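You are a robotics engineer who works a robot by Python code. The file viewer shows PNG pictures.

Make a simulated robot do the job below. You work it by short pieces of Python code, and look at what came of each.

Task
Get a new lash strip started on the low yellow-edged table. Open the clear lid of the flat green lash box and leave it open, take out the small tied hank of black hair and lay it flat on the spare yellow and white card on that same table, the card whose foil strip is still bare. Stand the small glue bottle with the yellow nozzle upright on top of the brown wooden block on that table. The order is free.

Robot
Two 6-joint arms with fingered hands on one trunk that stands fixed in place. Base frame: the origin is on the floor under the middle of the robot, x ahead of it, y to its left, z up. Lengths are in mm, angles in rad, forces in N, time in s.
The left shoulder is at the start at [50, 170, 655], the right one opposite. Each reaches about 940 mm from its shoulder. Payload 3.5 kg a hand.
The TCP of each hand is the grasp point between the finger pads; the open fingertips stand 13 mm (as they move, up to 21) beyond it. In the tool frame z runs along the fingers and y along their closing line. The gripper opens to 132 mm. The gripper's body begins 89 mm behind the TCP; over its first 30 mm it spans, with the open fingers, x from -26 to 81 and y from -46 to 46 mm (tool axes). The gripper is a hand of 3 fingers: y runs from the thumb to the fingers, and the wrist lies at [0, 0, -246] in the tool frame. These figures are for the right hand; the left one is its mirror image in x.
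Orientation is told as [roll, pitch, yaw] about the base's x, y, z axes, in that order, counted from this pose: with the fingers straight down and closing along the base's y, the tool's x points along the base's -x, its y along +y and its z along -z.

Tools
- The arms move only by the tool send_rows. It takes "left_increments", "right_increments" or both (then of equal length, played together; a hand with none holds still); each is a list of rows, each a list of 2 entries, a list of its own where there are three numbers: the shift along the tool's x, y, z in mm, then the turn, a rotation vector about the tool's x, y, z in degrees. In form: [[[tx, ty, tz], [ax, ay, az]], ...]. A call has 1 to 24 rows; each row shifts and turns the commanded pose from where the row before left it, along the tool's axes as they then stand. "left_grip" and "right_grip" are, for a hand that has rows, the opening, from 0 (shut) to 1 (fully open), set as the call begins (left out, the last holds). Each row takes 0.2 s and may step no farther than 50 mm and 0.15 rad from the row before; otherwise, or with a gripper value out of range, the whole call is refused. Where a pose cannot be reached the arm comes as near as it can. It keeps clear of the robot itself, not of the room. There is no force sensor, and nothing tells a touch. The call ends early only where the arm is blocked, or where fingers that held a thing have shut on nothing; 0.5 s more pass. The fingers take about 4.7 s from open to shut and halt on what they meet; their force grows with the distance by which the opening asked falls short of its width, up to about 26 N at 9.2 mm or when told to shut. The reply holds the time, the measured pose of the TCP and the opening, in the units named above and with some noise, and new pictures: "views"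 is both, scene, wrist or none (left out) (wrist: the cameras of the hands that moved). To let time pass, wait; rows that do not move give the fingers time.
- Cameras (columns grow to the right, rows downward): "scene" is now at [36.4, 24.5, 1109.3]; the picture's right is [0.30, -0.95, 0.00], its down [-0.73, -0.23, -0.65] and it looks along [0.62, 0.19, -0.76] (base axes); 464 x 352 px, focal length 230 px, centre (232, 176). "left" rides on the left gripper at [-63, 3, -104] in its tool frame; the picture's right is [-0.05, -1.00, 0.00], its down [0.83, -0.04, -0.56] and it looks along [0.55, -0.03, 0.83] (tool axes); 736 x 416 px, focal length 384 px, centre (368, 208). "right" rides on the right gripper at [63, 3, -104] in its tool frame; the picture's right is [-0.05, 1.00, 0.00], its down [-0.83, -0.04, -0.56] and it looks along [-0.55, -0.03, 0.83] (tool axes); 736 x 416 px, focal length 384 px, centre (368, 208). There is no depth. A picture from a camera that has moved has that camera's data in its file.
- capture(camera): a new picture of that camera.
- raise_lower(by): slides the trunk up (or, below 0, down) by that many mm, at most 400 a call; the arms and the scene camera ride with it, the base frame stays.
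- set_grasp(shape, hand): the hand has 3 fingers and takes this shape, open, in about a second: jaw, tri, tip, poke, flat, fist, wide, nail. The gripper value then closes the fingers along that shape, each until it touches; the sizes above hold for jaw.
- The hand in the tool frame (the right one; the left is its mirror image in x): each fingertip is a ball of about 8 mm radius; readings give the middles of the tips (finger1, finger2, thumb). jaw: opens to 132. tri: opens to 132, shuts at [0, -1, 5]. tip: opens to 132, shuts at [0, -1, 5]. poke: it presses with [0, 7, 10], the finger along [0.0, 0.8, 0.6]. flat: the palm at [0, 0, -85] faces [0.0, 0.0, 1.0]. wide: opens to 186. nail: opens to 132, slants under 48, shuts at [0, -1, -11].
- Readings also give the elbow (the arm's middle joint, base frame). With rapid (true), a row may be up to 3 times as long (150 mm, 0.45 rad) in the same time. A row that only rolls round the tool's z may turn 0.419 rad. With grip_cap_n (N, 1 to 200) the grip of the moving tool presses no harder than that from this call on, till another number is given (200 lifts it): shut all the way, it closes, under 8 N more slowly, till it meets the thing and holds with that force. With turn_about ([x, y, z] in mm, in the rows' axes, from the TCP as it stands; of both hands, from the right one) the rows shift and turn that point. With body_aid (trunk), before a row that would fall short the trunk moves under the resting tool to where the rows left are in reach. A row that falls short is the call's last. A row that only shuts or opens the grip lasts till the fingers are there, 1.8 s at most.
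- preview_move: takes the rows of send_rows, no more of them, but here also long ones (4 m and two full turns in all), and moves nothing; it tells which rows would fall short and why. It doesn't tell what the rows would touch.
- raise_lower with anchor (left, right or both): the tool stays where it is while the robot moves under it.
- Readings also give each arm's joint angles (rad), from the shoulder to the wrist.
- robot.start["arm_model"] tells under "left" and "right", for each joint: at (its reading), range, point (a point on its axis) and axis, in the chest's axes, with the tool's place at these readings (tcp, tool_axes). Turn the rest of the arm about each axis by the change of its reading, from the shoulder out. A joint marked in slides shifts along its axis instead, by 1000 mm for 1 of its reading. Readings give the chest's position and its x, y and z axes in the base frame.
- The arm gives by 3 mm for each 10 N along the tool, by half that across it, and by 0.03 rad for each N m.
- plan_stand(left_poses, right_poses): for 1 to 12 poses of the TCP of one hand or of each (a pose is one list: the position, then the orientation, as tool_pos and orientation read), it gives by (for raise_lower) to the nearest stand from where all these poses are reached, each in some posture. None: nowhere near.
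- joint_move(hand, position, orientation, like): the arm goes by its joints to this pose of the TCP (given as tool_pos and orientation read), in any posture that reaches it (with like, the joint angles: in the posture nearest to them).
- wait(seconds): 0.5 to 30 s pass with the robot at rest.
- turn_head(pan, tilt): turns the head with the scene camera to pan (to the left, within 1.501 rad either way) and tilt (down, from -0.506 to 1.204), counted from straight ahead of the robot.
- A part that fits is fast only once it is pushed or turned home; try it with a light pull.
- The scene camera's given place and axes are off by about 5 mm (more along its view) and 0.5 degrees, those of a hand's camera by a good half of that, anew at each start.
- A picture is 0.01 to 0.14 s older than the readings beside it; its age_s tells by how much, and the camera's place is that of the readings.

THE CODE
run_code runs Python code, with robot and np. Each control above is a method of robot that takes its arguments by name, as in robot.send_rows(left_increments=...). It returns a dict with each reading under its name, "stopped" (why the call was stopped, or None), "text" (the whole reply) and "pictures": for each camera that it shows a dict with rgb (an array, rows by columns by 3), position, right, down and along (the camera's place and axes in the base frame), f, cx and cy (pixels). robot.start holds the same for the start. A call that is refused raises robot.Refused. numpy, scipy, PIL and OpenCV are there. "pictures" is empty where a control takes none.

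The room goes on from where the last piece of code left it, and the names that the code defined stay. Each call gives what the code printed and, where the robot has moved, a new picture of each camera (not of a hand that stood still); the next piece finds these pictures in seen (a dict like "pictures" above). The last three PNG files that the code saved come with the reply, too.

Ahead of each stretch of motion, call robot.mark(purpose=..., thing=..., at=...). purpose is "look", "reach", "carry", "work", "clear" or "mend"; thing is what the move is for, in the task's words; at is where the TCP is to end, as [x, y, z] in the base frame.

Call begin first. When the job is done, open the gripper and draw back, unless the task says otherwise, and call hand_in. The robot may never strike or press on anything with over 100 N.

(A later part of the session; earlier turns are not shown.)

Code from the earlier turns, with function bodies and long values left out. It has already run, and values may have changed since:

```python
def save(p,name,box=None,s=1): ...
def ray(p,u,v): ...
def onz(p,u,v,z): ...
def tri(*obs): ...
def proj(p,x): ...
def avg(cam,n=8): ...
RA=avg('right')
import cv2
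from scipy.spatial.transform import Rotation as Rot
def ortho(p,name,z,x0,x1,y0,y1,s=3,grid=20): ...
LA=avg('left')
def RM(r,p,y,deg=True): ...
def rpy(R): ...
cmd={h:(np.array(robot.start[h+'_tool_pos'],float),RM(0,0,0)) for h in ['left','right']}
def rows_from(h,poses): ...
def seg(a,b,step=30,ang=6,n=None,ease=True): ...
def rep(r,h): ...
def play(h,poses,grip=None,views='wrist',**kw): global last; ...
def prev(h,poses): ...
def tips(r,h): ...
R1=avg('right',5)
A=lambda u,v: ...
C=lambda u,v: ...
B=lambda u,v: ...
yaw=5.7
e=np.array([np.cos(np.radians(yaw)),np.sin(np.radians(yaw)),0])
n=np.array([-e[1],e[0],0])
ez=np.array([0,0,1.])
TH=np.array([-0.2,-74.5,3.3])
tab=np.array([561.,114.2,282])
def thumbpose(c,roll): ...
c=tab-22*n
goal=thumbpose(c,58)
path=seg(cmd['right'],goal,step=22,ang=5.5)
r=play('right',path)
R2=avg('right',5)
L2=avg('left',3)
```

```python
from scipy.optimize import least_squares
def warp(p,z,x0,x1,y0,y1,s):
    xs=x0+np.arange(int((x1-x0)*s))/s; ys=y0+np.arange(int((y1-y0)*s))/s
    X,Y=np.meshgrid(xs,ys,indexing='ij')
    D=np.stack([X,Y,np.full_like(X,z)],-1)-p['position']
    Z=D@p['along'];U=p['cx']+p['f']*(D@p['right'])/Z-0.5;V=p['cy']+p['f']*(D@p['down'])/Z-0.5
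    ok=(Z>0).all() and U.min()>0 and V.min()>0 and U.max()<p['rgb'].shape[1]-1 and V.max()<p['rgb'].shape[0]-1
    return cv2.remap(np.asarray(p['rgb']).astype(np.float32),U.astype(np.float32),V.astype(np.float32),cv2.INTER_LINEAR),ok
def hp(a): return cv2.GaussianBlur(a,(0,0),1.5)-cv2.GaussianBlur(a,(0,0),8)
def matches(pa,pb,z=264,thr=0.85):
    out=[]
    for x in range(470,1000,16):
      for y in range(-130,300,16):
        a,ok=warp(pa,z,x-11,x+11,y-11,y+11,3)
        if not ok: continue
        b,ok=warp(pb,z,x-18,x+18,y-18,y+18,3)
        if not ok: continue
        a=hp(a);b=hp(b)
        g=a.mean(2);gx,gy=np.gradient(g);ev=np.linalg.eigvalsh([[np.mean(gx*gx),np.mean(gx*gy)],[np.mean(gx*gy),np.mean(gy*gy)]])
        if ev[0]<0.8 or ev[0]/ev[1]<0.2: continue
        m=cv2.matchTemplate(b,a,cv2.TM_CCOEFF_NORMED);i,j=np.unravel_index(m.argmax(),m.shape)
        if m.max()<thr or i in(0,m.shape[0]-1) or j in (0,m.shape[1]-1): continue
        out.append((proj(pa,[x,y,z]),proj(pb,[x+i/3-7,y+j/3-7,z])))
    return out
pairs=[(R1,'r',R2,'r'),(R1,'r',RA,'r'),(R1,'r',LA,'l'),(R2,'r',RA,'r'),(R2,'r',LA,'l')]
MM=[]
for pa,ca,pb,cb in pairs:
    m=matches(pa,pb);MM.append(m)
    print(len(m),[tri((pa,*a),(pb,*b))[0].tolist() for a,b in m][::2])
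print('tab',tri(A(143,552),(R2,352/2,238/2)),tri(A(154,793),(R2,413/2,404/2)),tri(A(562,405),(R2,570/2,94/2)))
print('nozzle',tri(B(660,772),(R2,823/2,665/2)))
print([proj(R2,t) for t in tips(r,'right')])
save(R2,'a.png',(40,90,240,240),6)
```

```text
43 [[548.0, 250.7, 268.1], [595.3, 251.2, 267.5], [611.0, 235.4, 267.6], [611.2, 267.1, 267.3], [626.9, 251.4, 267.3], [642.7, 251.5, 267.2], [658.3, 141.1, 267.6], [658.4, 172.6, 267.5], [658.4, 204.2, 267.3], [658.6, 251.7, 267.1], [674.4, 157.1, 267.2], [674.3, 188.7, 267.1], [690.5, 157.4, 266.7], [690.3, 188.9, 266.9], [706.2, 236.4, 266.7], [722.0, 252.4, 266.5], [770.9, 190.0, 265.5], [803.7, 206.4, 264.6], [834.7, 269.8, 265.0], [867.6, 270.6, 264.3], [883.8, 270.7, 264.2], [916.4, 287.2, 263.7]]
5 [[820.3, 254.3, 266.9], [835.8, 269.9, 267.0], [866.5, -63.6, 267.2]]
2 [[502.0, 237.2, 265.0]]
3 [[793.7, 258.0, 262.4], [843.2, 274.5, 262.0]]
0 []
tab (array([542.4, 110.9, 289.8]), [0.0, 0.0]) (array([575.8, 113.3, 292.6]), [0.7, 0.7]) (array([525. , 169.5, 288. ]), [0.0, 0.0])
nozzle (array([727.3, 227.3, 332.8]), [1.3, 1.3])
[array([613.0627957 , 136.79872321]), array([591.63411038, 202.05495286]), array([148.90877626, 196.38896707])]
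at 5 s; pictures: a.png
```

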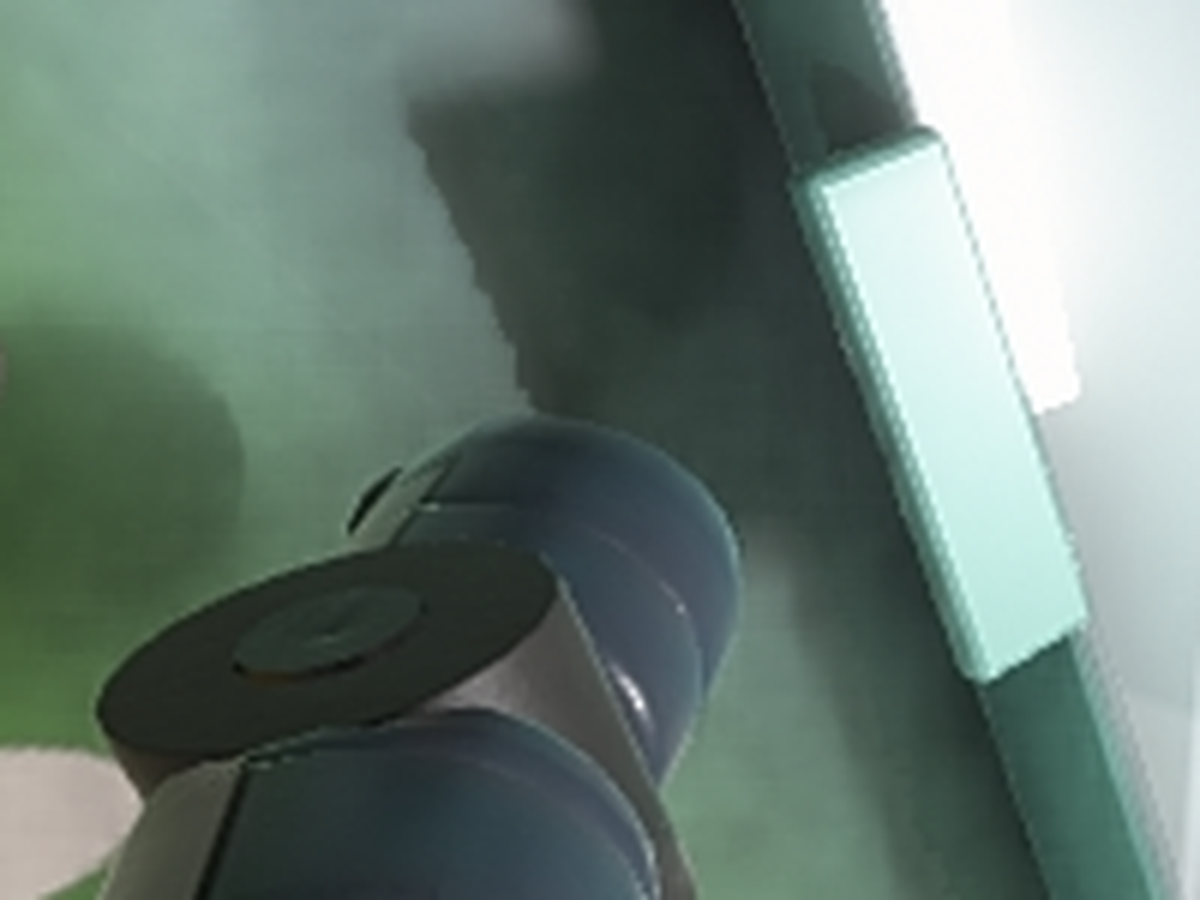

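```python
def corr(p,x):
    M=np.array([p['right'],p['down'],p['along']]).T
    q=dict(p);q['position']=p['position']+M@x[:3];M2=M@Rot.from_rotvec(np.radians(x[3:6])).as_matrix()
    q['right'],q['down'],q['along']=M2.T
    return q
r2=r
T2=tips(r2,'right')
save(R2,'b.png',(540,90,700,240),6)
free=[[('r',)+A(143,552),('l',)+C(1022,291),('r',R2,40+815/6,90+188/6)],
[('r',)+A(207,547),('l',)+C(934,296),('r',R2,40+938/6,90+135/6)],
[('r',)+A(158,793),('r',R2,40+992/6,90+680/6)],
[('r',)+A(562,405),('l',)+C(427,443),('r',R2,285,47)],
[('r',)+A(645,398),('l',)+C(316,449),('r',R2,302,42)],
[('r',)+A(536,806),('r',R2,305,167)],
[('r',)+B(660,772),('r',R2,822/2,665/2)],
[('r',R1,339.5,305),('r',RA,536+234/5,306/5)],[('r',R1,166.5,360.5),('r',RA,400.5,112.5)],
[('r',)+A(718,30),('l',)+C(127,841)]]
def tri2(obs):
    A_=np.zeros((3,3));b=np.zeros(3)
    for p,u,v in obs:
        o,d=ray(p,u,v);M=np.eye(3)-np.outer(d,d);A_+=M;b+=M@o
    return np.linalg.solve(A_,b)
def res(x,w=1,show=False):
    X={'r':x[:6],'l':x[6:12]};z=x[12];o=[]
    for (pa,ca,pb,cb),m in zip(pairs,MM):
        a_=corr(pa,X[ca]);b_=corr(pb,X[cb])
        for a,b in m: o+=list((proj(b_,onz(a_,*a,z))-b)/0.7)
    for f in free:
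        obs=[(corr(p,X[c]),u,v) for c,p,u,v in f];P=tri2(obs)
        if show: print(P.round(1))
        for p,u,v in obs:o+=list((proj(p,P)-[u,v])/0.7)
    q=corr(R2,X['r'])
    for t,uv in zip(T2,[(601,132),(581,197),(138,184)]):
        o+=list(w*(proj(q,t)-uv)/3)
        if show: print('tip',proj(q,t).round(1))
    o+=list(x[:12]/np.array([3,3,4,.3,.3,.3]*2))
    return np.array(o)
for w in (0,1):
    s=least_squares(res,np.r_[np.zeros(12),264],args=(w,),loss='soft_l1')
    print(s.x.round(2),s.cost,np.sqrt(np.diag(np.linalg.inv(s.jac.T@s.jac))).round(2));res(s.x,w,True)
XR,XL,ZT=s.x[:6],s.x[6:12],s.x[12]
```

```text
[ 2.6100e+00  4.4000e+00  4.1300e+00 -3.5000e-01  1.7000e-01 -4.4000e-01
  2.5000e-01 -1.4900e+00 -4.6300e+00  1.4000e-01  1.7000e-01 -7.0000e-02
  2.6932e+02] 16.57772802651013 [0.62 2.98 1.78 0.09 0.09 0.05 1.95 2.78 3.72 0.32 0.3  0.25 0.36]
[550.9 114.7 288.4]
[550.1 123.7 288.1]
[585.4 118.2 289.8]
[532.2 172.4 288.8]
[531.1 184.4 288.6]
[591.3 178.  290.2]
[733.3 230.2 335.5]
[711.4  92.3 308. ]
[746.8 -50.1 307.2]
[486.  186.1 286.9]
tip [612.6 118.9]
tip [589.7 187.9]
tip [132.  178.1]
[ 2.8300e+00  1.3500e+00  2.0400e+00 -3.7000e-01  1.0000e-01 -4.6000e-01
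  5.0000e-01  4.3000e-01 -2.7500e+00  1.0000e-02  1.8000e-01 -0.0000e+00
  2.6951e+02] 21.03971314777838 [0.59 0.66 0.56 0.08 0.09 0.05 1.93 1.89 2.94 0.26 0.29 0.24 0.33]
[547.3 114.4 288.6]
[546.5 123.3 288.4]
[581.7 117.8 290.1]
[528.5 172.  289. ]
[527.5 184.  288.9]
[587.6 177.6 290.5]
[729.5 229.7 335.6]
[707.8  92.  308.3]
[743.  -50.3 307.8]
[482.5 185.7 287.2]
tip [608.  130.5]
tip [586.  197.2]
tip [135.8 187.7]
at 5 s; pictures: b.png
```

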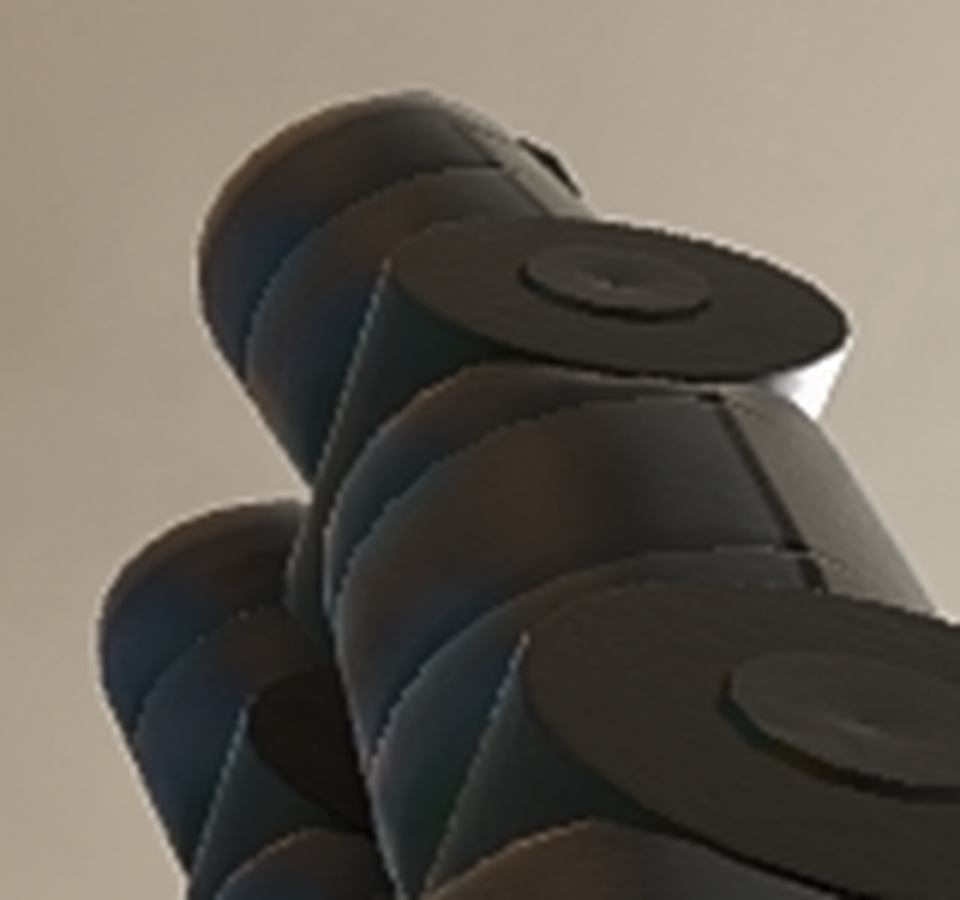

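```python
def rebase(h,r):
    # offset between measured and tracked pose
    return np.array(r[h+'_tool_pos'])-cmd[h][0]
cmd['right']=(cmd['right'][0]+rebase('right',r2),cmd['right'][1])
tab=np.array([562.,115.3,288])
def tp(d,z,roll):
    c=tab-d*n;c[2]=z;return thumbpose(c,roll)
path=[tp(19,288,58),tp(14,282.5,58),tp(9,279.5,58),tp(5.5,278.7,58),tp(3,278.6,58)]
robot.mark(purpose='reach',thing='tab of the clear lid',at=path[-1][0].tolist())
r=play('right',path)
R3=avg('right',4);save(R3,'r.png',(40,60,300,290),4);print(tips(r,'right'))
L3=avg('left',3);save(L3,'c.png',(596,0,736,115),6)
q=corr(R3,XR);print([((proj(q,P)-[40,60])*4).round(0) for P in [(547.3,114.4,288.6),(581.7,117.8,290.1)]])
```

```text
right t 6.9 stop None pos [557.9, 147.6, 344.6] rpy [57.3 -0.1  5.6] w 131.9 | cmd [558.5 148.8 343.5] [58.   0.   5.7]
  tips [[12.3, 73.8, 5.1], [-11.5, 73.7, 5.2], [0.0, -74.4, 5.2]] q [-0.208, 1.255, 0.0, 0.147, 1.045, -1.311, -1.785] chest [-0.7, 0.2, 654.4]
[[541.21959653 190.33881557 403.92029825]
 [564.90268129 192.69747871 403.82972116]
 [561.53522409 111.96184204 279.18511757]]
[array([419., 325.]), array([574., 690.])]
at 7 s; pictures: scene, right, r.png, c.png
```

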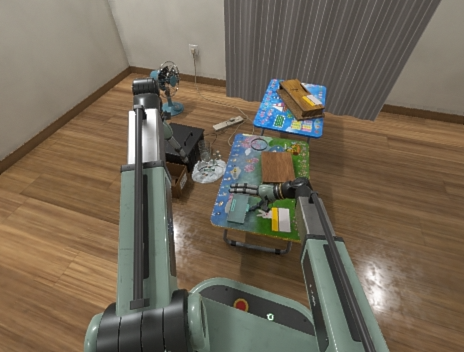

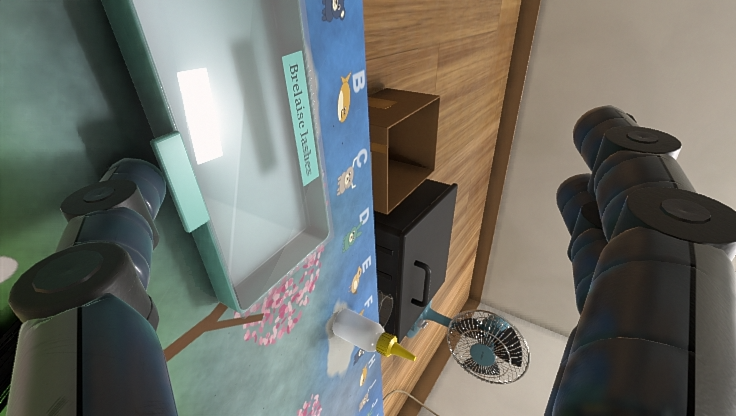

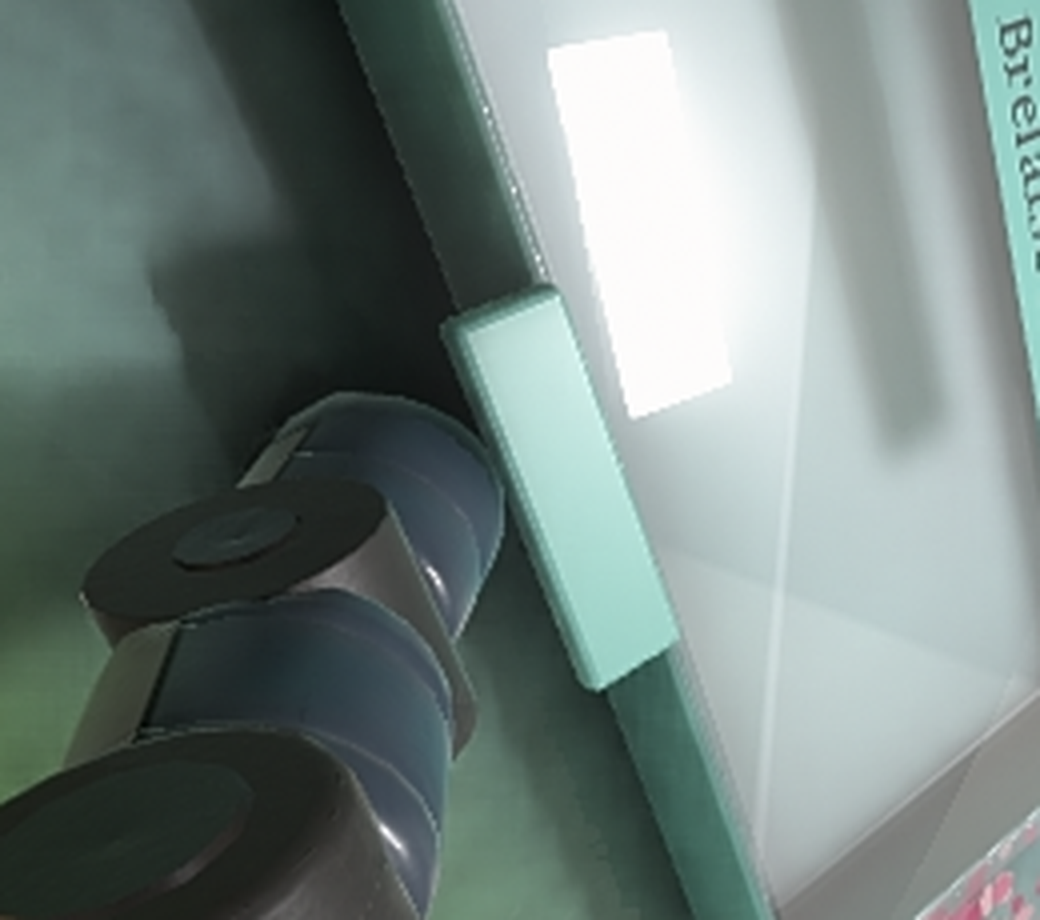

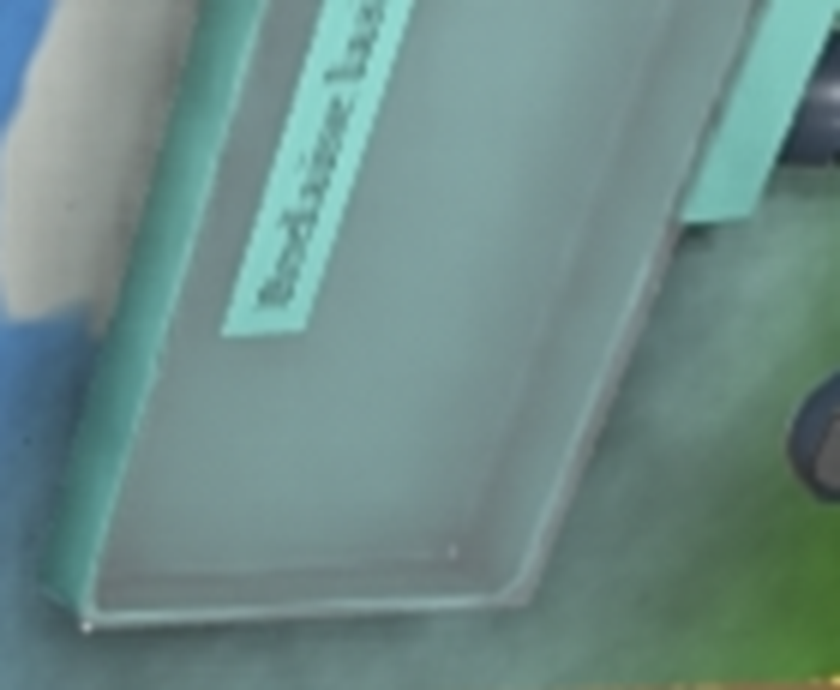

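```python
H=tab+82.7*n;H[2]=287.5
def arc(th,rad,roll,off=9):
    t=np.radians(th);u=-n*np.cos(t)+ez*np.sin(t);w=-n*np.sin(t)-ez*np.cos(t)
    return thumbpose(H+rad*u+off*w,roll)
path=[arc(2,85.3,58),arc(5,84.6,58),arc(9,83.7,58),arc(14,82.6,58),arc(20,81.3,58)]
robot.mark(purpose='work',thing='clear lid of the lash box',at=path[-1][0].tolist())
r=play('right',path)
R4=avg('right',3);save(R4,'r.png',(40,0,440,330),3);print(tips(r,'right'))
L3=avg('left',3);save(L3,'c.png',(596,0,736,115),6)
```

```text
right t 8.4 stop None pos [557.3, 156.3, 370.9] rpy [58.  -0.1  5.6] w 131.9 | cmd [557.8 155.  371.8] [58.   0.   5.7]
  tips [[12.3, 73.8, 5.1], [-11.5, 73.7, 5.2], [-0.2, -76.6, 3.9]] q [-0.218, 1.297, 0.0, 0.141, 1.049, -1.325, -1.745] chest [-0.5, 0.3, 654.4]
[[540.7901437  198.34922883 430.75839122]
 [564.47531254 200.68584589 430.6443853 ]
 [561.17857043 119.19728962 303.88391556]]
at 8 s; pictures: scene, right, r.png, c.png
```

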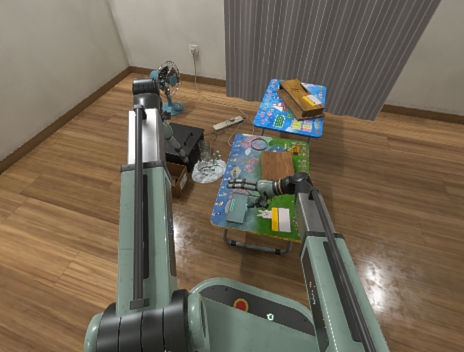

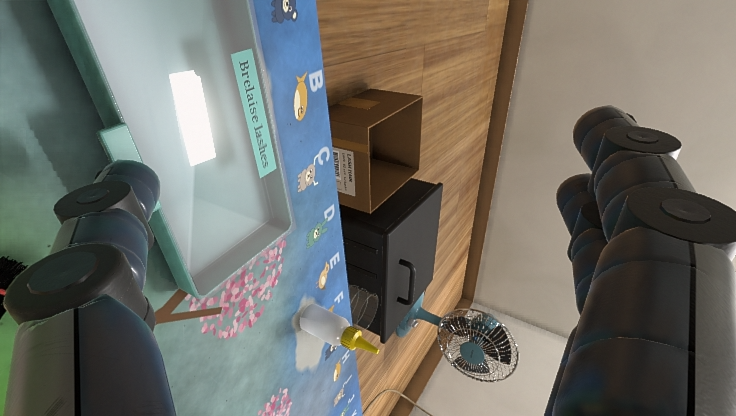

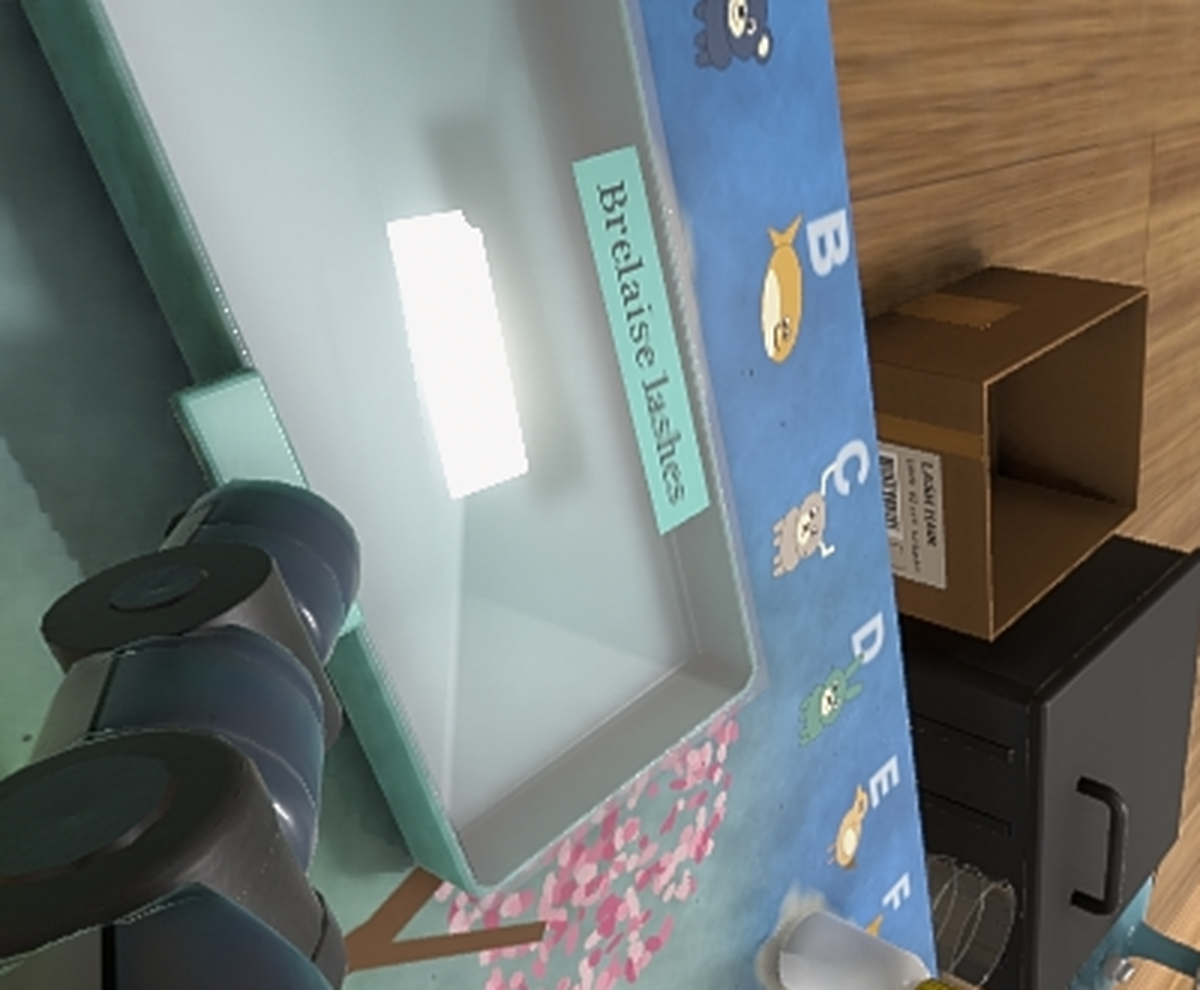

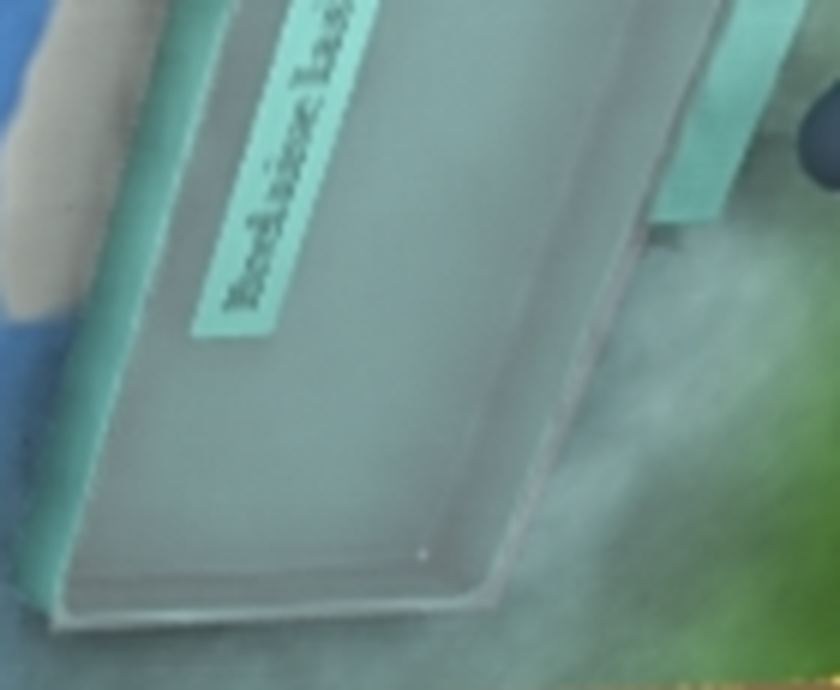

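```python
def toolcam(p,r,h,X):
    q=corr(p,X);R=RM(*r[h+'_orientation'],deg=False);o=np.array(r[h+'_tool_pos'])
    q['position']=R.T@(q['position']-o)
    for k in ['right','down','along']:q[k]=R.T@q[k]
    return q
def onx(p,u,v,x):
    o,d=ray(p,u,v);return (o+d*(x-o[0])/d[0]).round(1)
tc=toolcam(R2,r2,'right',XR)
for x in (20,21.5):print('f1 joints',onx(tc,642.5,136.7,x),onx(tc,686,209,x),'disc edges',onx(tc,540+390/6,90+262/6,x-.5),onx(tc,540+850/6,90+325/6,x-.5))
print('thumb joints',onx(tc,40+328/6,90+632/6,10),onx(tc,63,270,11))
q=corr(R4,XR)
print('tab top',onz(q,40+186/3,403/3,289.3),onz(q,40+258/3,372/3,289.3),'label',onz(q,40+573/3,163/3,289.3),onz(q,40+663/3,535/3,289.3),onz(q,40+635/3,147/3,289.3))
q=corr(R2,XR)
print('before',onz(q,40+815/6,90+188/6,289.3),onz(q,285,47,289.3),onz(q,305,167,289.3),onz(q,302,42,289.3))
for z in (285,286,287):print(z,onz(q,40+790/6,90+185/6,z),onz(q,40+965/6,90+672/6,z))
print('wall foot',onz(q,40+733/6,90,270),onz(q,40+1075/6,90+895/6,270))
q=corr(R1,XR)
ortho(q,'o.png',274,560,640,20,110,10,10)
print('hank',[onz(q,u/2,v/2,274).round(1) for u,v in [(536,376),(558,401),(668,326),(650,303)]])
print('card',[onz(q,u/2,v/2,271).round(1) for u,v in [(97,115),(359,58),(487,372),(317,417)]])
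```

```text
f1 joints [ 20.   68.6 -16.7] [ 20.   58.4 -47.4] disc edges [ 19.5  61.7 -13. ] [ 19.5  75.6 -20.6]
f1 joints [ 21.5  66.2 -19.9] [ 21.5  56.4 -49.4] disc edges [ 21.   59.6 -16.3] [ 21.   73.  -23.6]
thumb joints [ 10.  -70.8 -17.9] [ 11.  -58.4 -48. ]
tab top [548.15981704 120.93102802 289.3       ] [546.79951579 129.35293128 289.3       ] label [529.52894152 178.80447894 289.3       ] [589.50271289 185.3096896  289.3       ] [528.60146017 190.45195759 289.3       ]
before [547.49066414 114.25716446 289.3       ] [528.67369064 172.06043529 289.3       ] [587.96111483 178.79959243 289.3       ] [527.60672366 183.43144456 289.3       ]
285 [548.27980275 115.30722621 285.        ] [583.15556405 119.1491206  285.        ]
286 [547.97111296 114.72384662 286.        ] [582.582441   118.53661119 286.        ]
287 [547.66242318 114.14046703 287.        ] [582.00931795 117.92410178 287.        ]
wall foot [540.71673475 123.31979817 270.        ] [615.03757429 133.37644537 270.        ]
hank [array([608.7,  43.1, 274. ]), array([620.4,  50.3, 274. ]), array([591.5,  93.1, 274. ]), array([581.6,  86.4, 274. ])]
card [array([516. , -67.8, 271. ]), array([500.5,   3.3, 271. ]), array([607.1,  25.6, 271. ]), array([620.5, -35.2, 271. ])]
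at 8 s; pictures: o.png
```

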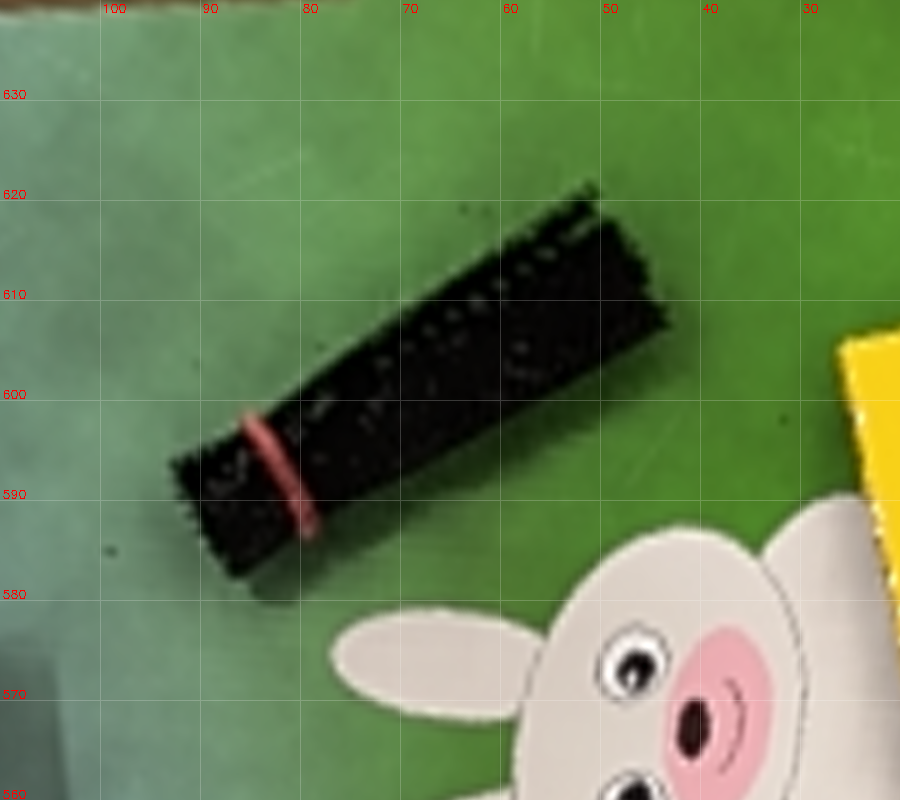

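```python
yaw=6.2
e=np.array([np.cos(np.radians(yaw)),np.sin(np.radians(yaw)),0]);n=np.array([-e[1],e[0],0])
FT=np.array([0.4,73.75,5.15])
def RZ(a): return Rot.from_euler('z',a,degrees=True).as_matrix()
def fpose(c,roll):
    R=RM(roll,0,yaw)@RZ(180);return (np.array(c,float)-R@FT,R)
tab=np.array([565.,123.3,286.3])
def fp(d,z,roll=82):
    c=tab-d*n;c[2]=z;return fpose(c,roll)
goal=fp(17,286)
p0=cmd['right'][0];path=[]
for i in range(1,25):
    t=i/24;s_=min(1,i/22.5)
    p=p0+(goal[0]-p0)*(1-(1-t)**2)+ez*22*np.sin(np.pi*t**1.8)
    path.append((p,RM(58+24*s_,0,5.7+0.5*s_)@RZ(180*s_)))
print([(p+R@FT).round(0).tolist() for p,R in path][14:])
print([(p+R@TH).round(0).tolist() for p,R in path][:5])
prev('right',path)
```

```text
[[629.0, 119.0, 346.0], [624.0, 116.0, 338.0], [617.0, 113.0, 330.0], [610.0, 111.0, 322.0], [601.0, 109.0, 315.0], [592.0, 108.0, 308.0], [582.0, 107.0, 302.0], [572.0, 107.0, 296.0], [567.0, 106.0, 291.0], [567.0, 106.0, 286.0]]
[[552.0, 115.0, 306.0], [542.0, 113.0, 307.0], [533.0, 112.0, 309.0], [524.0, 111.0, 313.0], [516.0, 111.0, 319.0]]
every row is in reach
right fingertips at the last pose, as now bent (base frame): [[579.0, 107.0, 285.0], [555.0, 104.0, 285.0], [564.0, 126.0, 434.0]]
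at 8 s; pictures: scene
```

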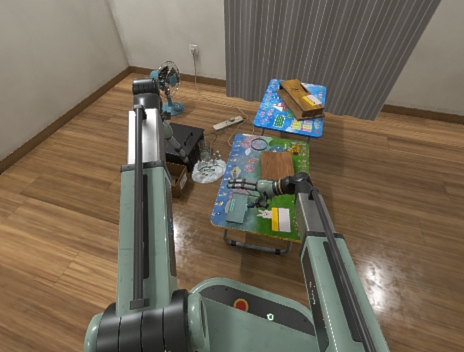

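```python
robot.mark(purpose='mend',thing='tab of the clear lid',at=path[-1][0].tolist())
r=play('right',path);r5=r
R5=avg('right',4);save(R5,'r.png',None,2);print(tips(r,'right'))
q=corr(R5,XR);print([(proj(q,P)*2).round(0) for P in [(547.5,121.0,289.3),(581.7,124.7,289.3)]])
```

```text
right t 13.7 stop None pos [564.8, 112.7, 359.3] rpy [ -82.2    0.  -174.1] w 131.9 | cmd [565.9 111.5 359.7] [ -82.     0.  -173.8]
  tips [[12.3, 73.8, 5.1], [-11.5, 73.7, 5.2], [-0.2, -76.6, 3.9]] q [-0.072, 1.122, 0.0, 0.182, 1.433, -1.539, 1.121] chest [-0.5, 0.3, 654.4]
[[577.55231366 108.98702356 285.49395484]
 [553.8682493  106.63802439 285.57938363]
 [563.12136156 126.91212016 434.65255678]]
[array([1078.,  376.]), array([1120.,  197.])]
at 14 s; pictures: scene, right, r.png
```

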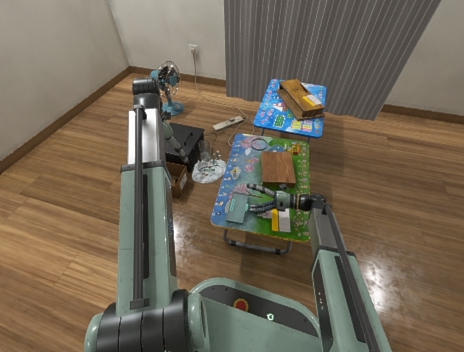

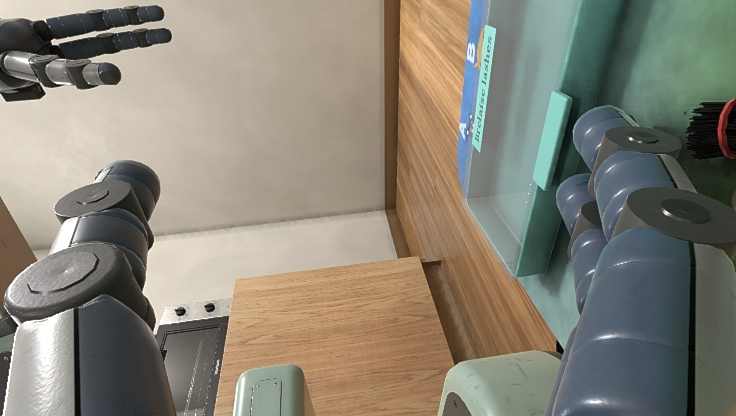

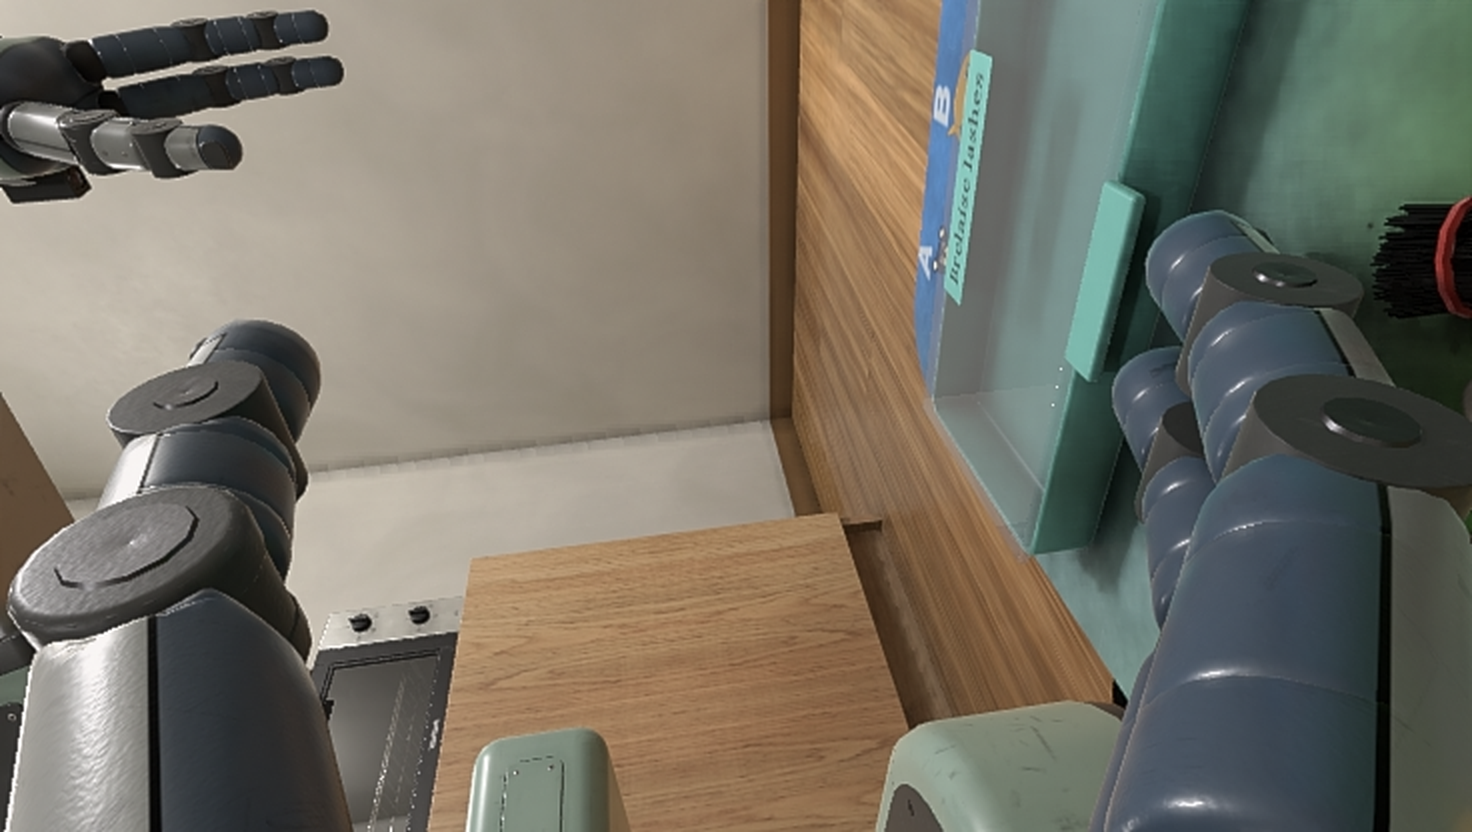

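```python
save(R5,'a.png',(500,70,660,290),5)
q5=corr(R5,XR);q4=corr(R4,XR)
print(tri((q5,1087/2,375/2),(q4,40+186/3,403/3)),tri((q5,1066/2,357/2),(q4,40+258/3,372/3)))
print('label',tri((q5,961/2,304/2),(q4,40+573/3,163/3)),tri((q5,991/2,57/2),(q4,40+663/3,535/3)))
print('foot',onz(q5,1247/2,0,270),onz(q5,1100/2,520/2,270))
print('dot',tri((q5,1370/2,226/2),(corr(R1,XR),*proj(corr(R1,XR),[640-55.0,110-11.1,274]))))
```

```text
(array([548.2, 120.9, 288.1]), [0.5, 0.5]) (array([546.7, 129.2, 288. ]), [0.8, 0.8])
label (array([529.1, 178.5, 288.4]), [1.0, 1.0]) (array([588.4, 184. , 289.5]), [1.1, 1.1])
foot [607.3863807  136.15884077 270.        ] [500.98692985 123.5386373  270.        ]
dot (array([587.1,  99.5, 268.9]), [0.5, 0.5])
at 14 s; pictures: a.png
```

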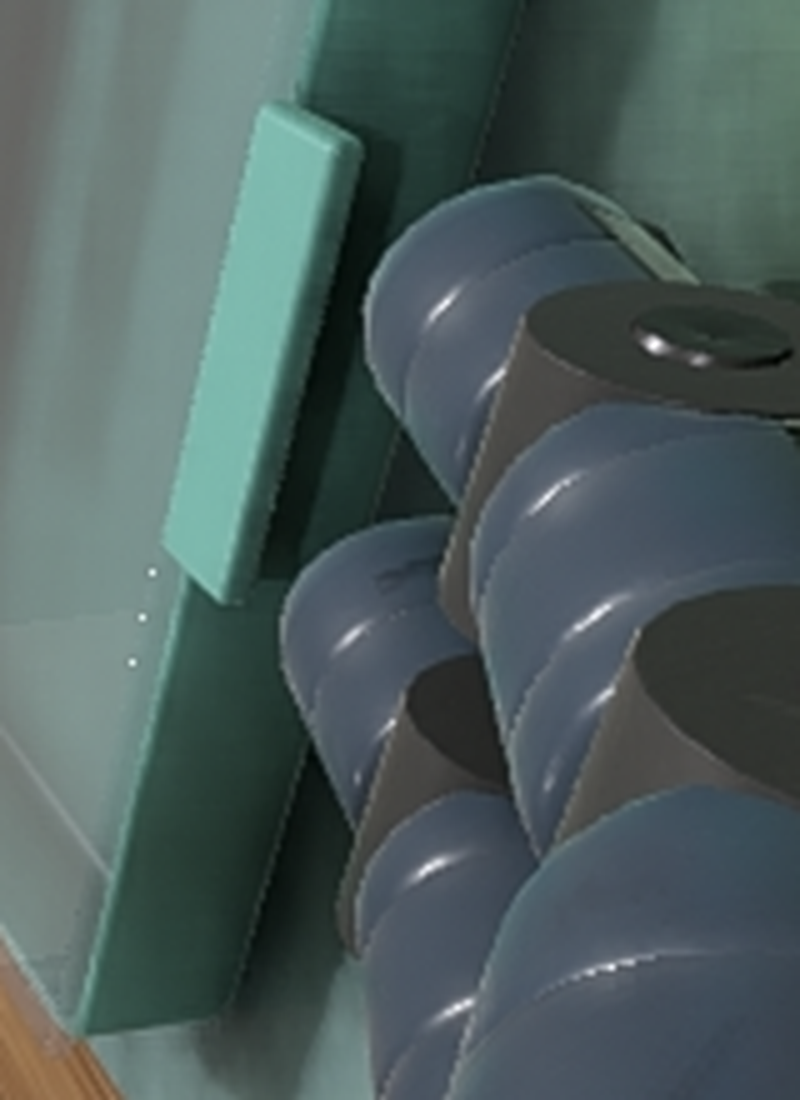

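```python
cmd['right']=(cmd['right'][0]+rebase('right',r5),cmd['right'][1])
tab=np.array([565.2,123.0,285.1])
path=[fp(13,281.5),fp(9,278.8),fp(5.5,278.0),fp(2.5,277.9)]
robot.mark(purpose='reach',thing='tab of the clear lid',at=path[-1][0].tolist())
r=play('right',path);r6=r
R6=avg('right',4);save(R6,'a.png',(500,70,660,290),5);print(tips(r,'right'))
L3=avg('left',3);save(L3,'c.png',(596,0,736,115),6)
```

```text
right t 14.8 stop None pos [565.5, 125.6, 352.8] rpy [ -82.     0.  -174.1] w 131.9 | cmd [564.5 125.6 351.6] [ -82.     0.  -173.8]
  tips [[12.3, 73.8, 5.1], [-11.5, 73.7, 5.2], [-0.2, -76.6, 3.9]] q [-0.096, 1.114, 0.0, 0.187, 1.442, -1.518, 1.114] chest [-0.5, 0.3, 654.4]
[[578.26757681 121.74021287 279.00412596]
 [554.5834948  119.39138342 279.08932917]
 [563.8057805  139.96198879 428.12378707]]
at 15 s; pictures: scene, right, a.png, c.png
```

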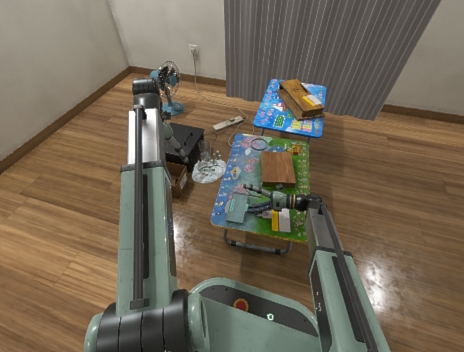

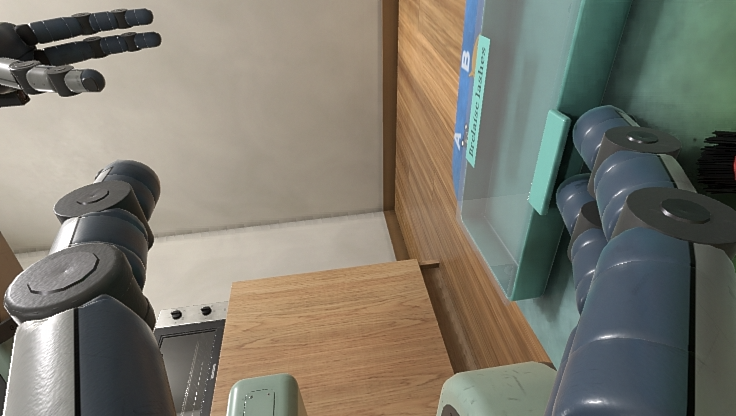

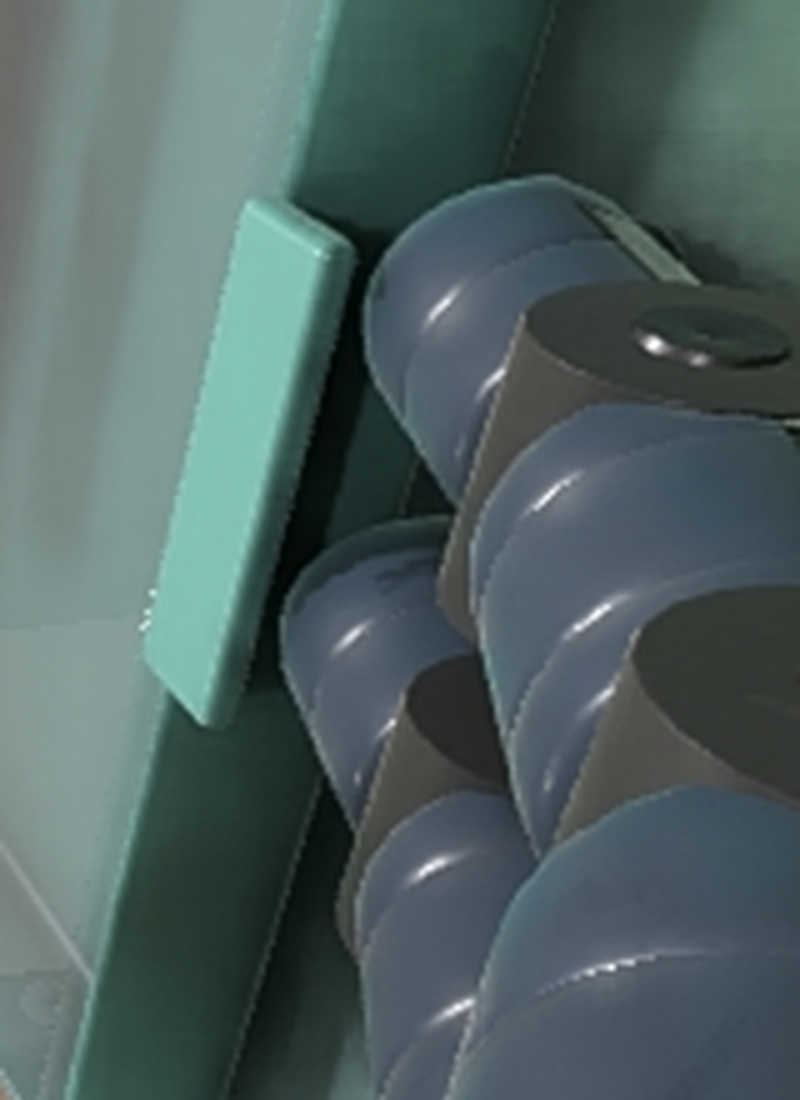

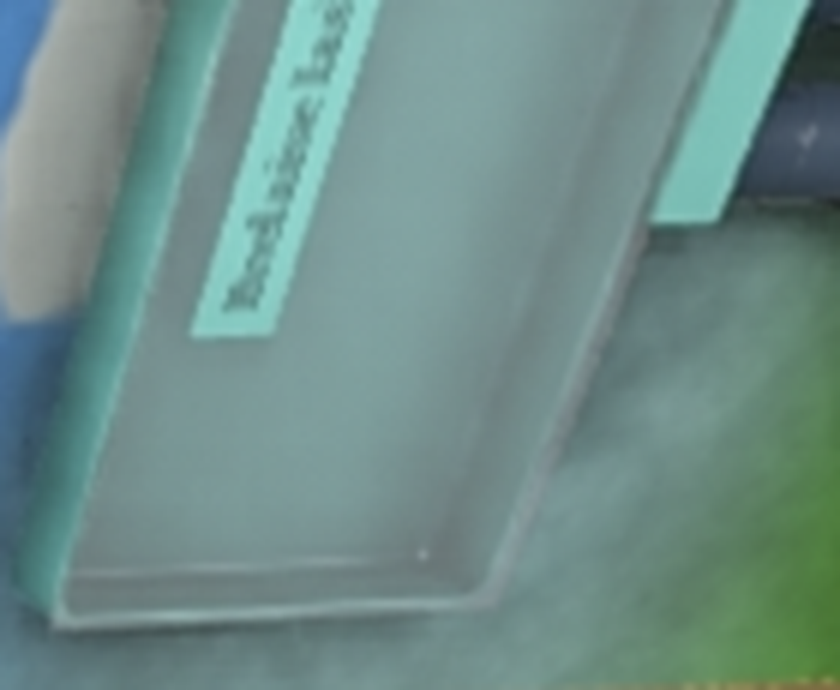

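```python
H=tab+77*n;H[2]=287
def uw(th):
    t=np.radians(th);return -n*np.cos(t)+ez*np.sin(t),-n*np.sin(t)-ez*np.cos(t)
def ep(th,d,roll=82):
    u,w=uw(th);return fpose(H+77*u+1.9*w-d*n-7.6*ez,roll)
path=[fp(1,277.3),fp(-0.5,277.3),ep(2,-0.8),ep(5,-1),ep(9,-1.2),ep(13,-1.3)]
robot.mark(purpose='work',thing='clear lid of the lash box',at=path[-1][0].tolist())
r=play('right',path);r7=r
R7=avg('right',4);save(R7,'a.png',(430,0,690,330),3.5);print(tips(r,'right'))
L3=avg('left',3);save(L3,'c.png',(596,0,736,115),6)
```

```text
right t 16.7 stop None pos [565.3, 129.6, 369.0] rpy [ -82.     0.  -174.1] w 131.9 | cmd [563.9 130.9 368.6] [ -82.     0.  -173.8]
  tips [[12.3, 73.8, 5.1], [-11.5, 73.7, 5.2], [-0.2, -76.6, 3.9]] q [-0.106, 1.138, 0.0, 0.178, 1.445, -1.511, 1.138] chest [-0.5, 0.3, 654.4]
[[578.06757681 125.74021287 295.20412596]
 [554.3834948  123.39138342 295.28932917]
 [563.6057805  143.96198879 444.32378707]]
at 17 s; pictures: scene, right, a.png, c.png
```

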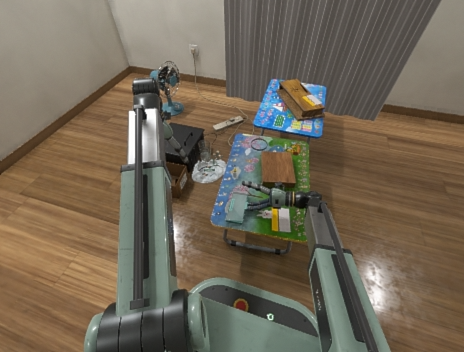

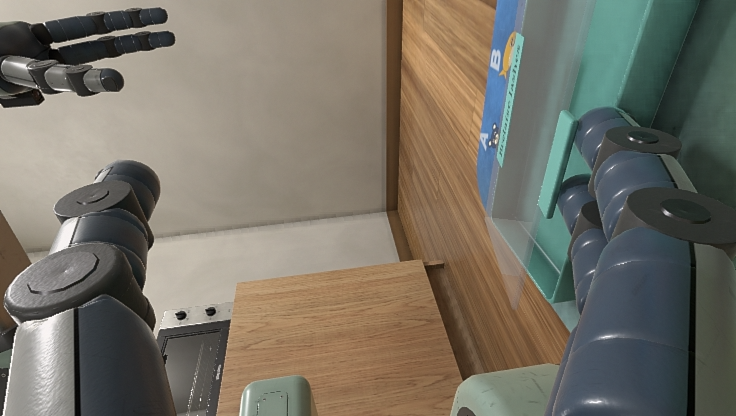

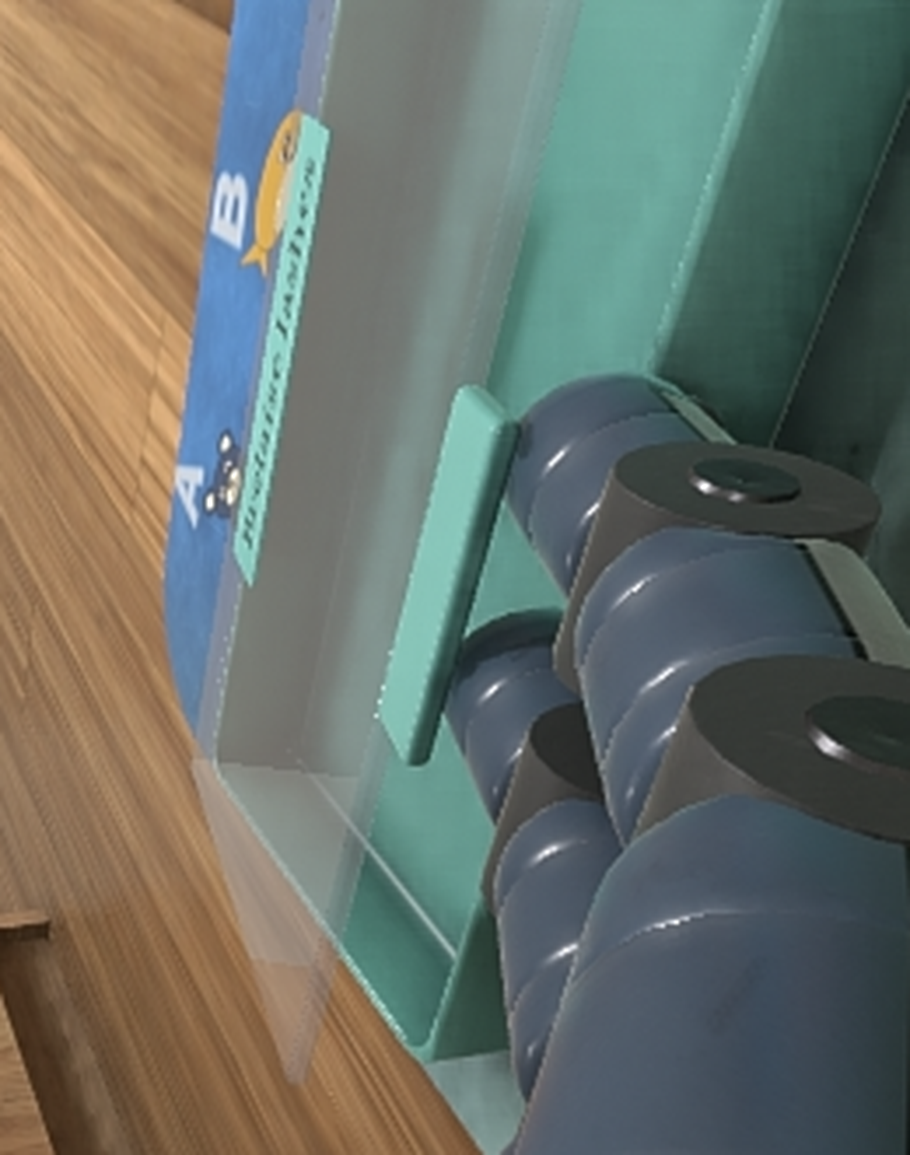

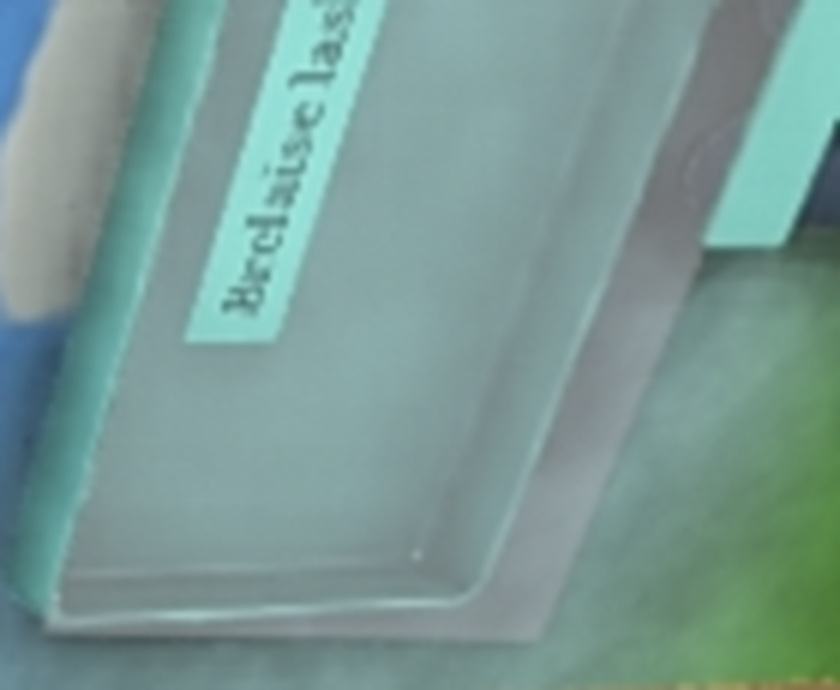

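```python
H=tab+78*n;H[2]=287
def ap(th,roll,rad=None,off=9.3):
    if rad is None: rad=76.0-0.14*((th-13)-(82-roll))
    u,w=uw(th);return fpose(H+rad*u+off*w,roll)
ths=[17,22,28,35,42,49,56,63,70,77,84,90,95,98]
path=[ap(t,82-max(0,t-28)*0.36) for t in ths]
prev('right',path)
robot.mark(purpose='work',thing='clear lid of the lash box',at=path[-1][0].tolist())
r=play('right',path);r8=r
R8=avg('right',4);save(R8,'a.png',None,2);print(tips(r,'right'))
L4=avg('left',3);save(L4,'c.png',(496,0,736,160),4)
```

```text
every row is in reach
right fingertips at the last pose, as now bent (base frame): [[569.0, 200.0, 355.0], [546.0, 198.0, 355.0], [549.0, 280.0, 481.0]]
right t 20.0 stop None pos [553.5, 235.1, 420.5] rpy [-5.690e+01 -1.000e-01 -1.738e+02] w 131.9 | cmd [552.5 236.6 419.8] [ -56.8    0.  -173.8]
  tips [[12.3, 73.8, 5.1], [-11.5, 73.7, 5.2], [-0.2, -76.6, 3.9]] q [-0.363, 1.396, 0.0, 0.152, 1.018, -1.264, 1.559] chest [-0.5, 0.4, 654.4]
[[569.56886746 200.60240376 355.88229846]
 [545.8941015  198.16054926 355.93524733]
 [548.47447952 279.9236079  482.53546017]]
at 20 s; pictures: scene, right, a.png, c.png
```

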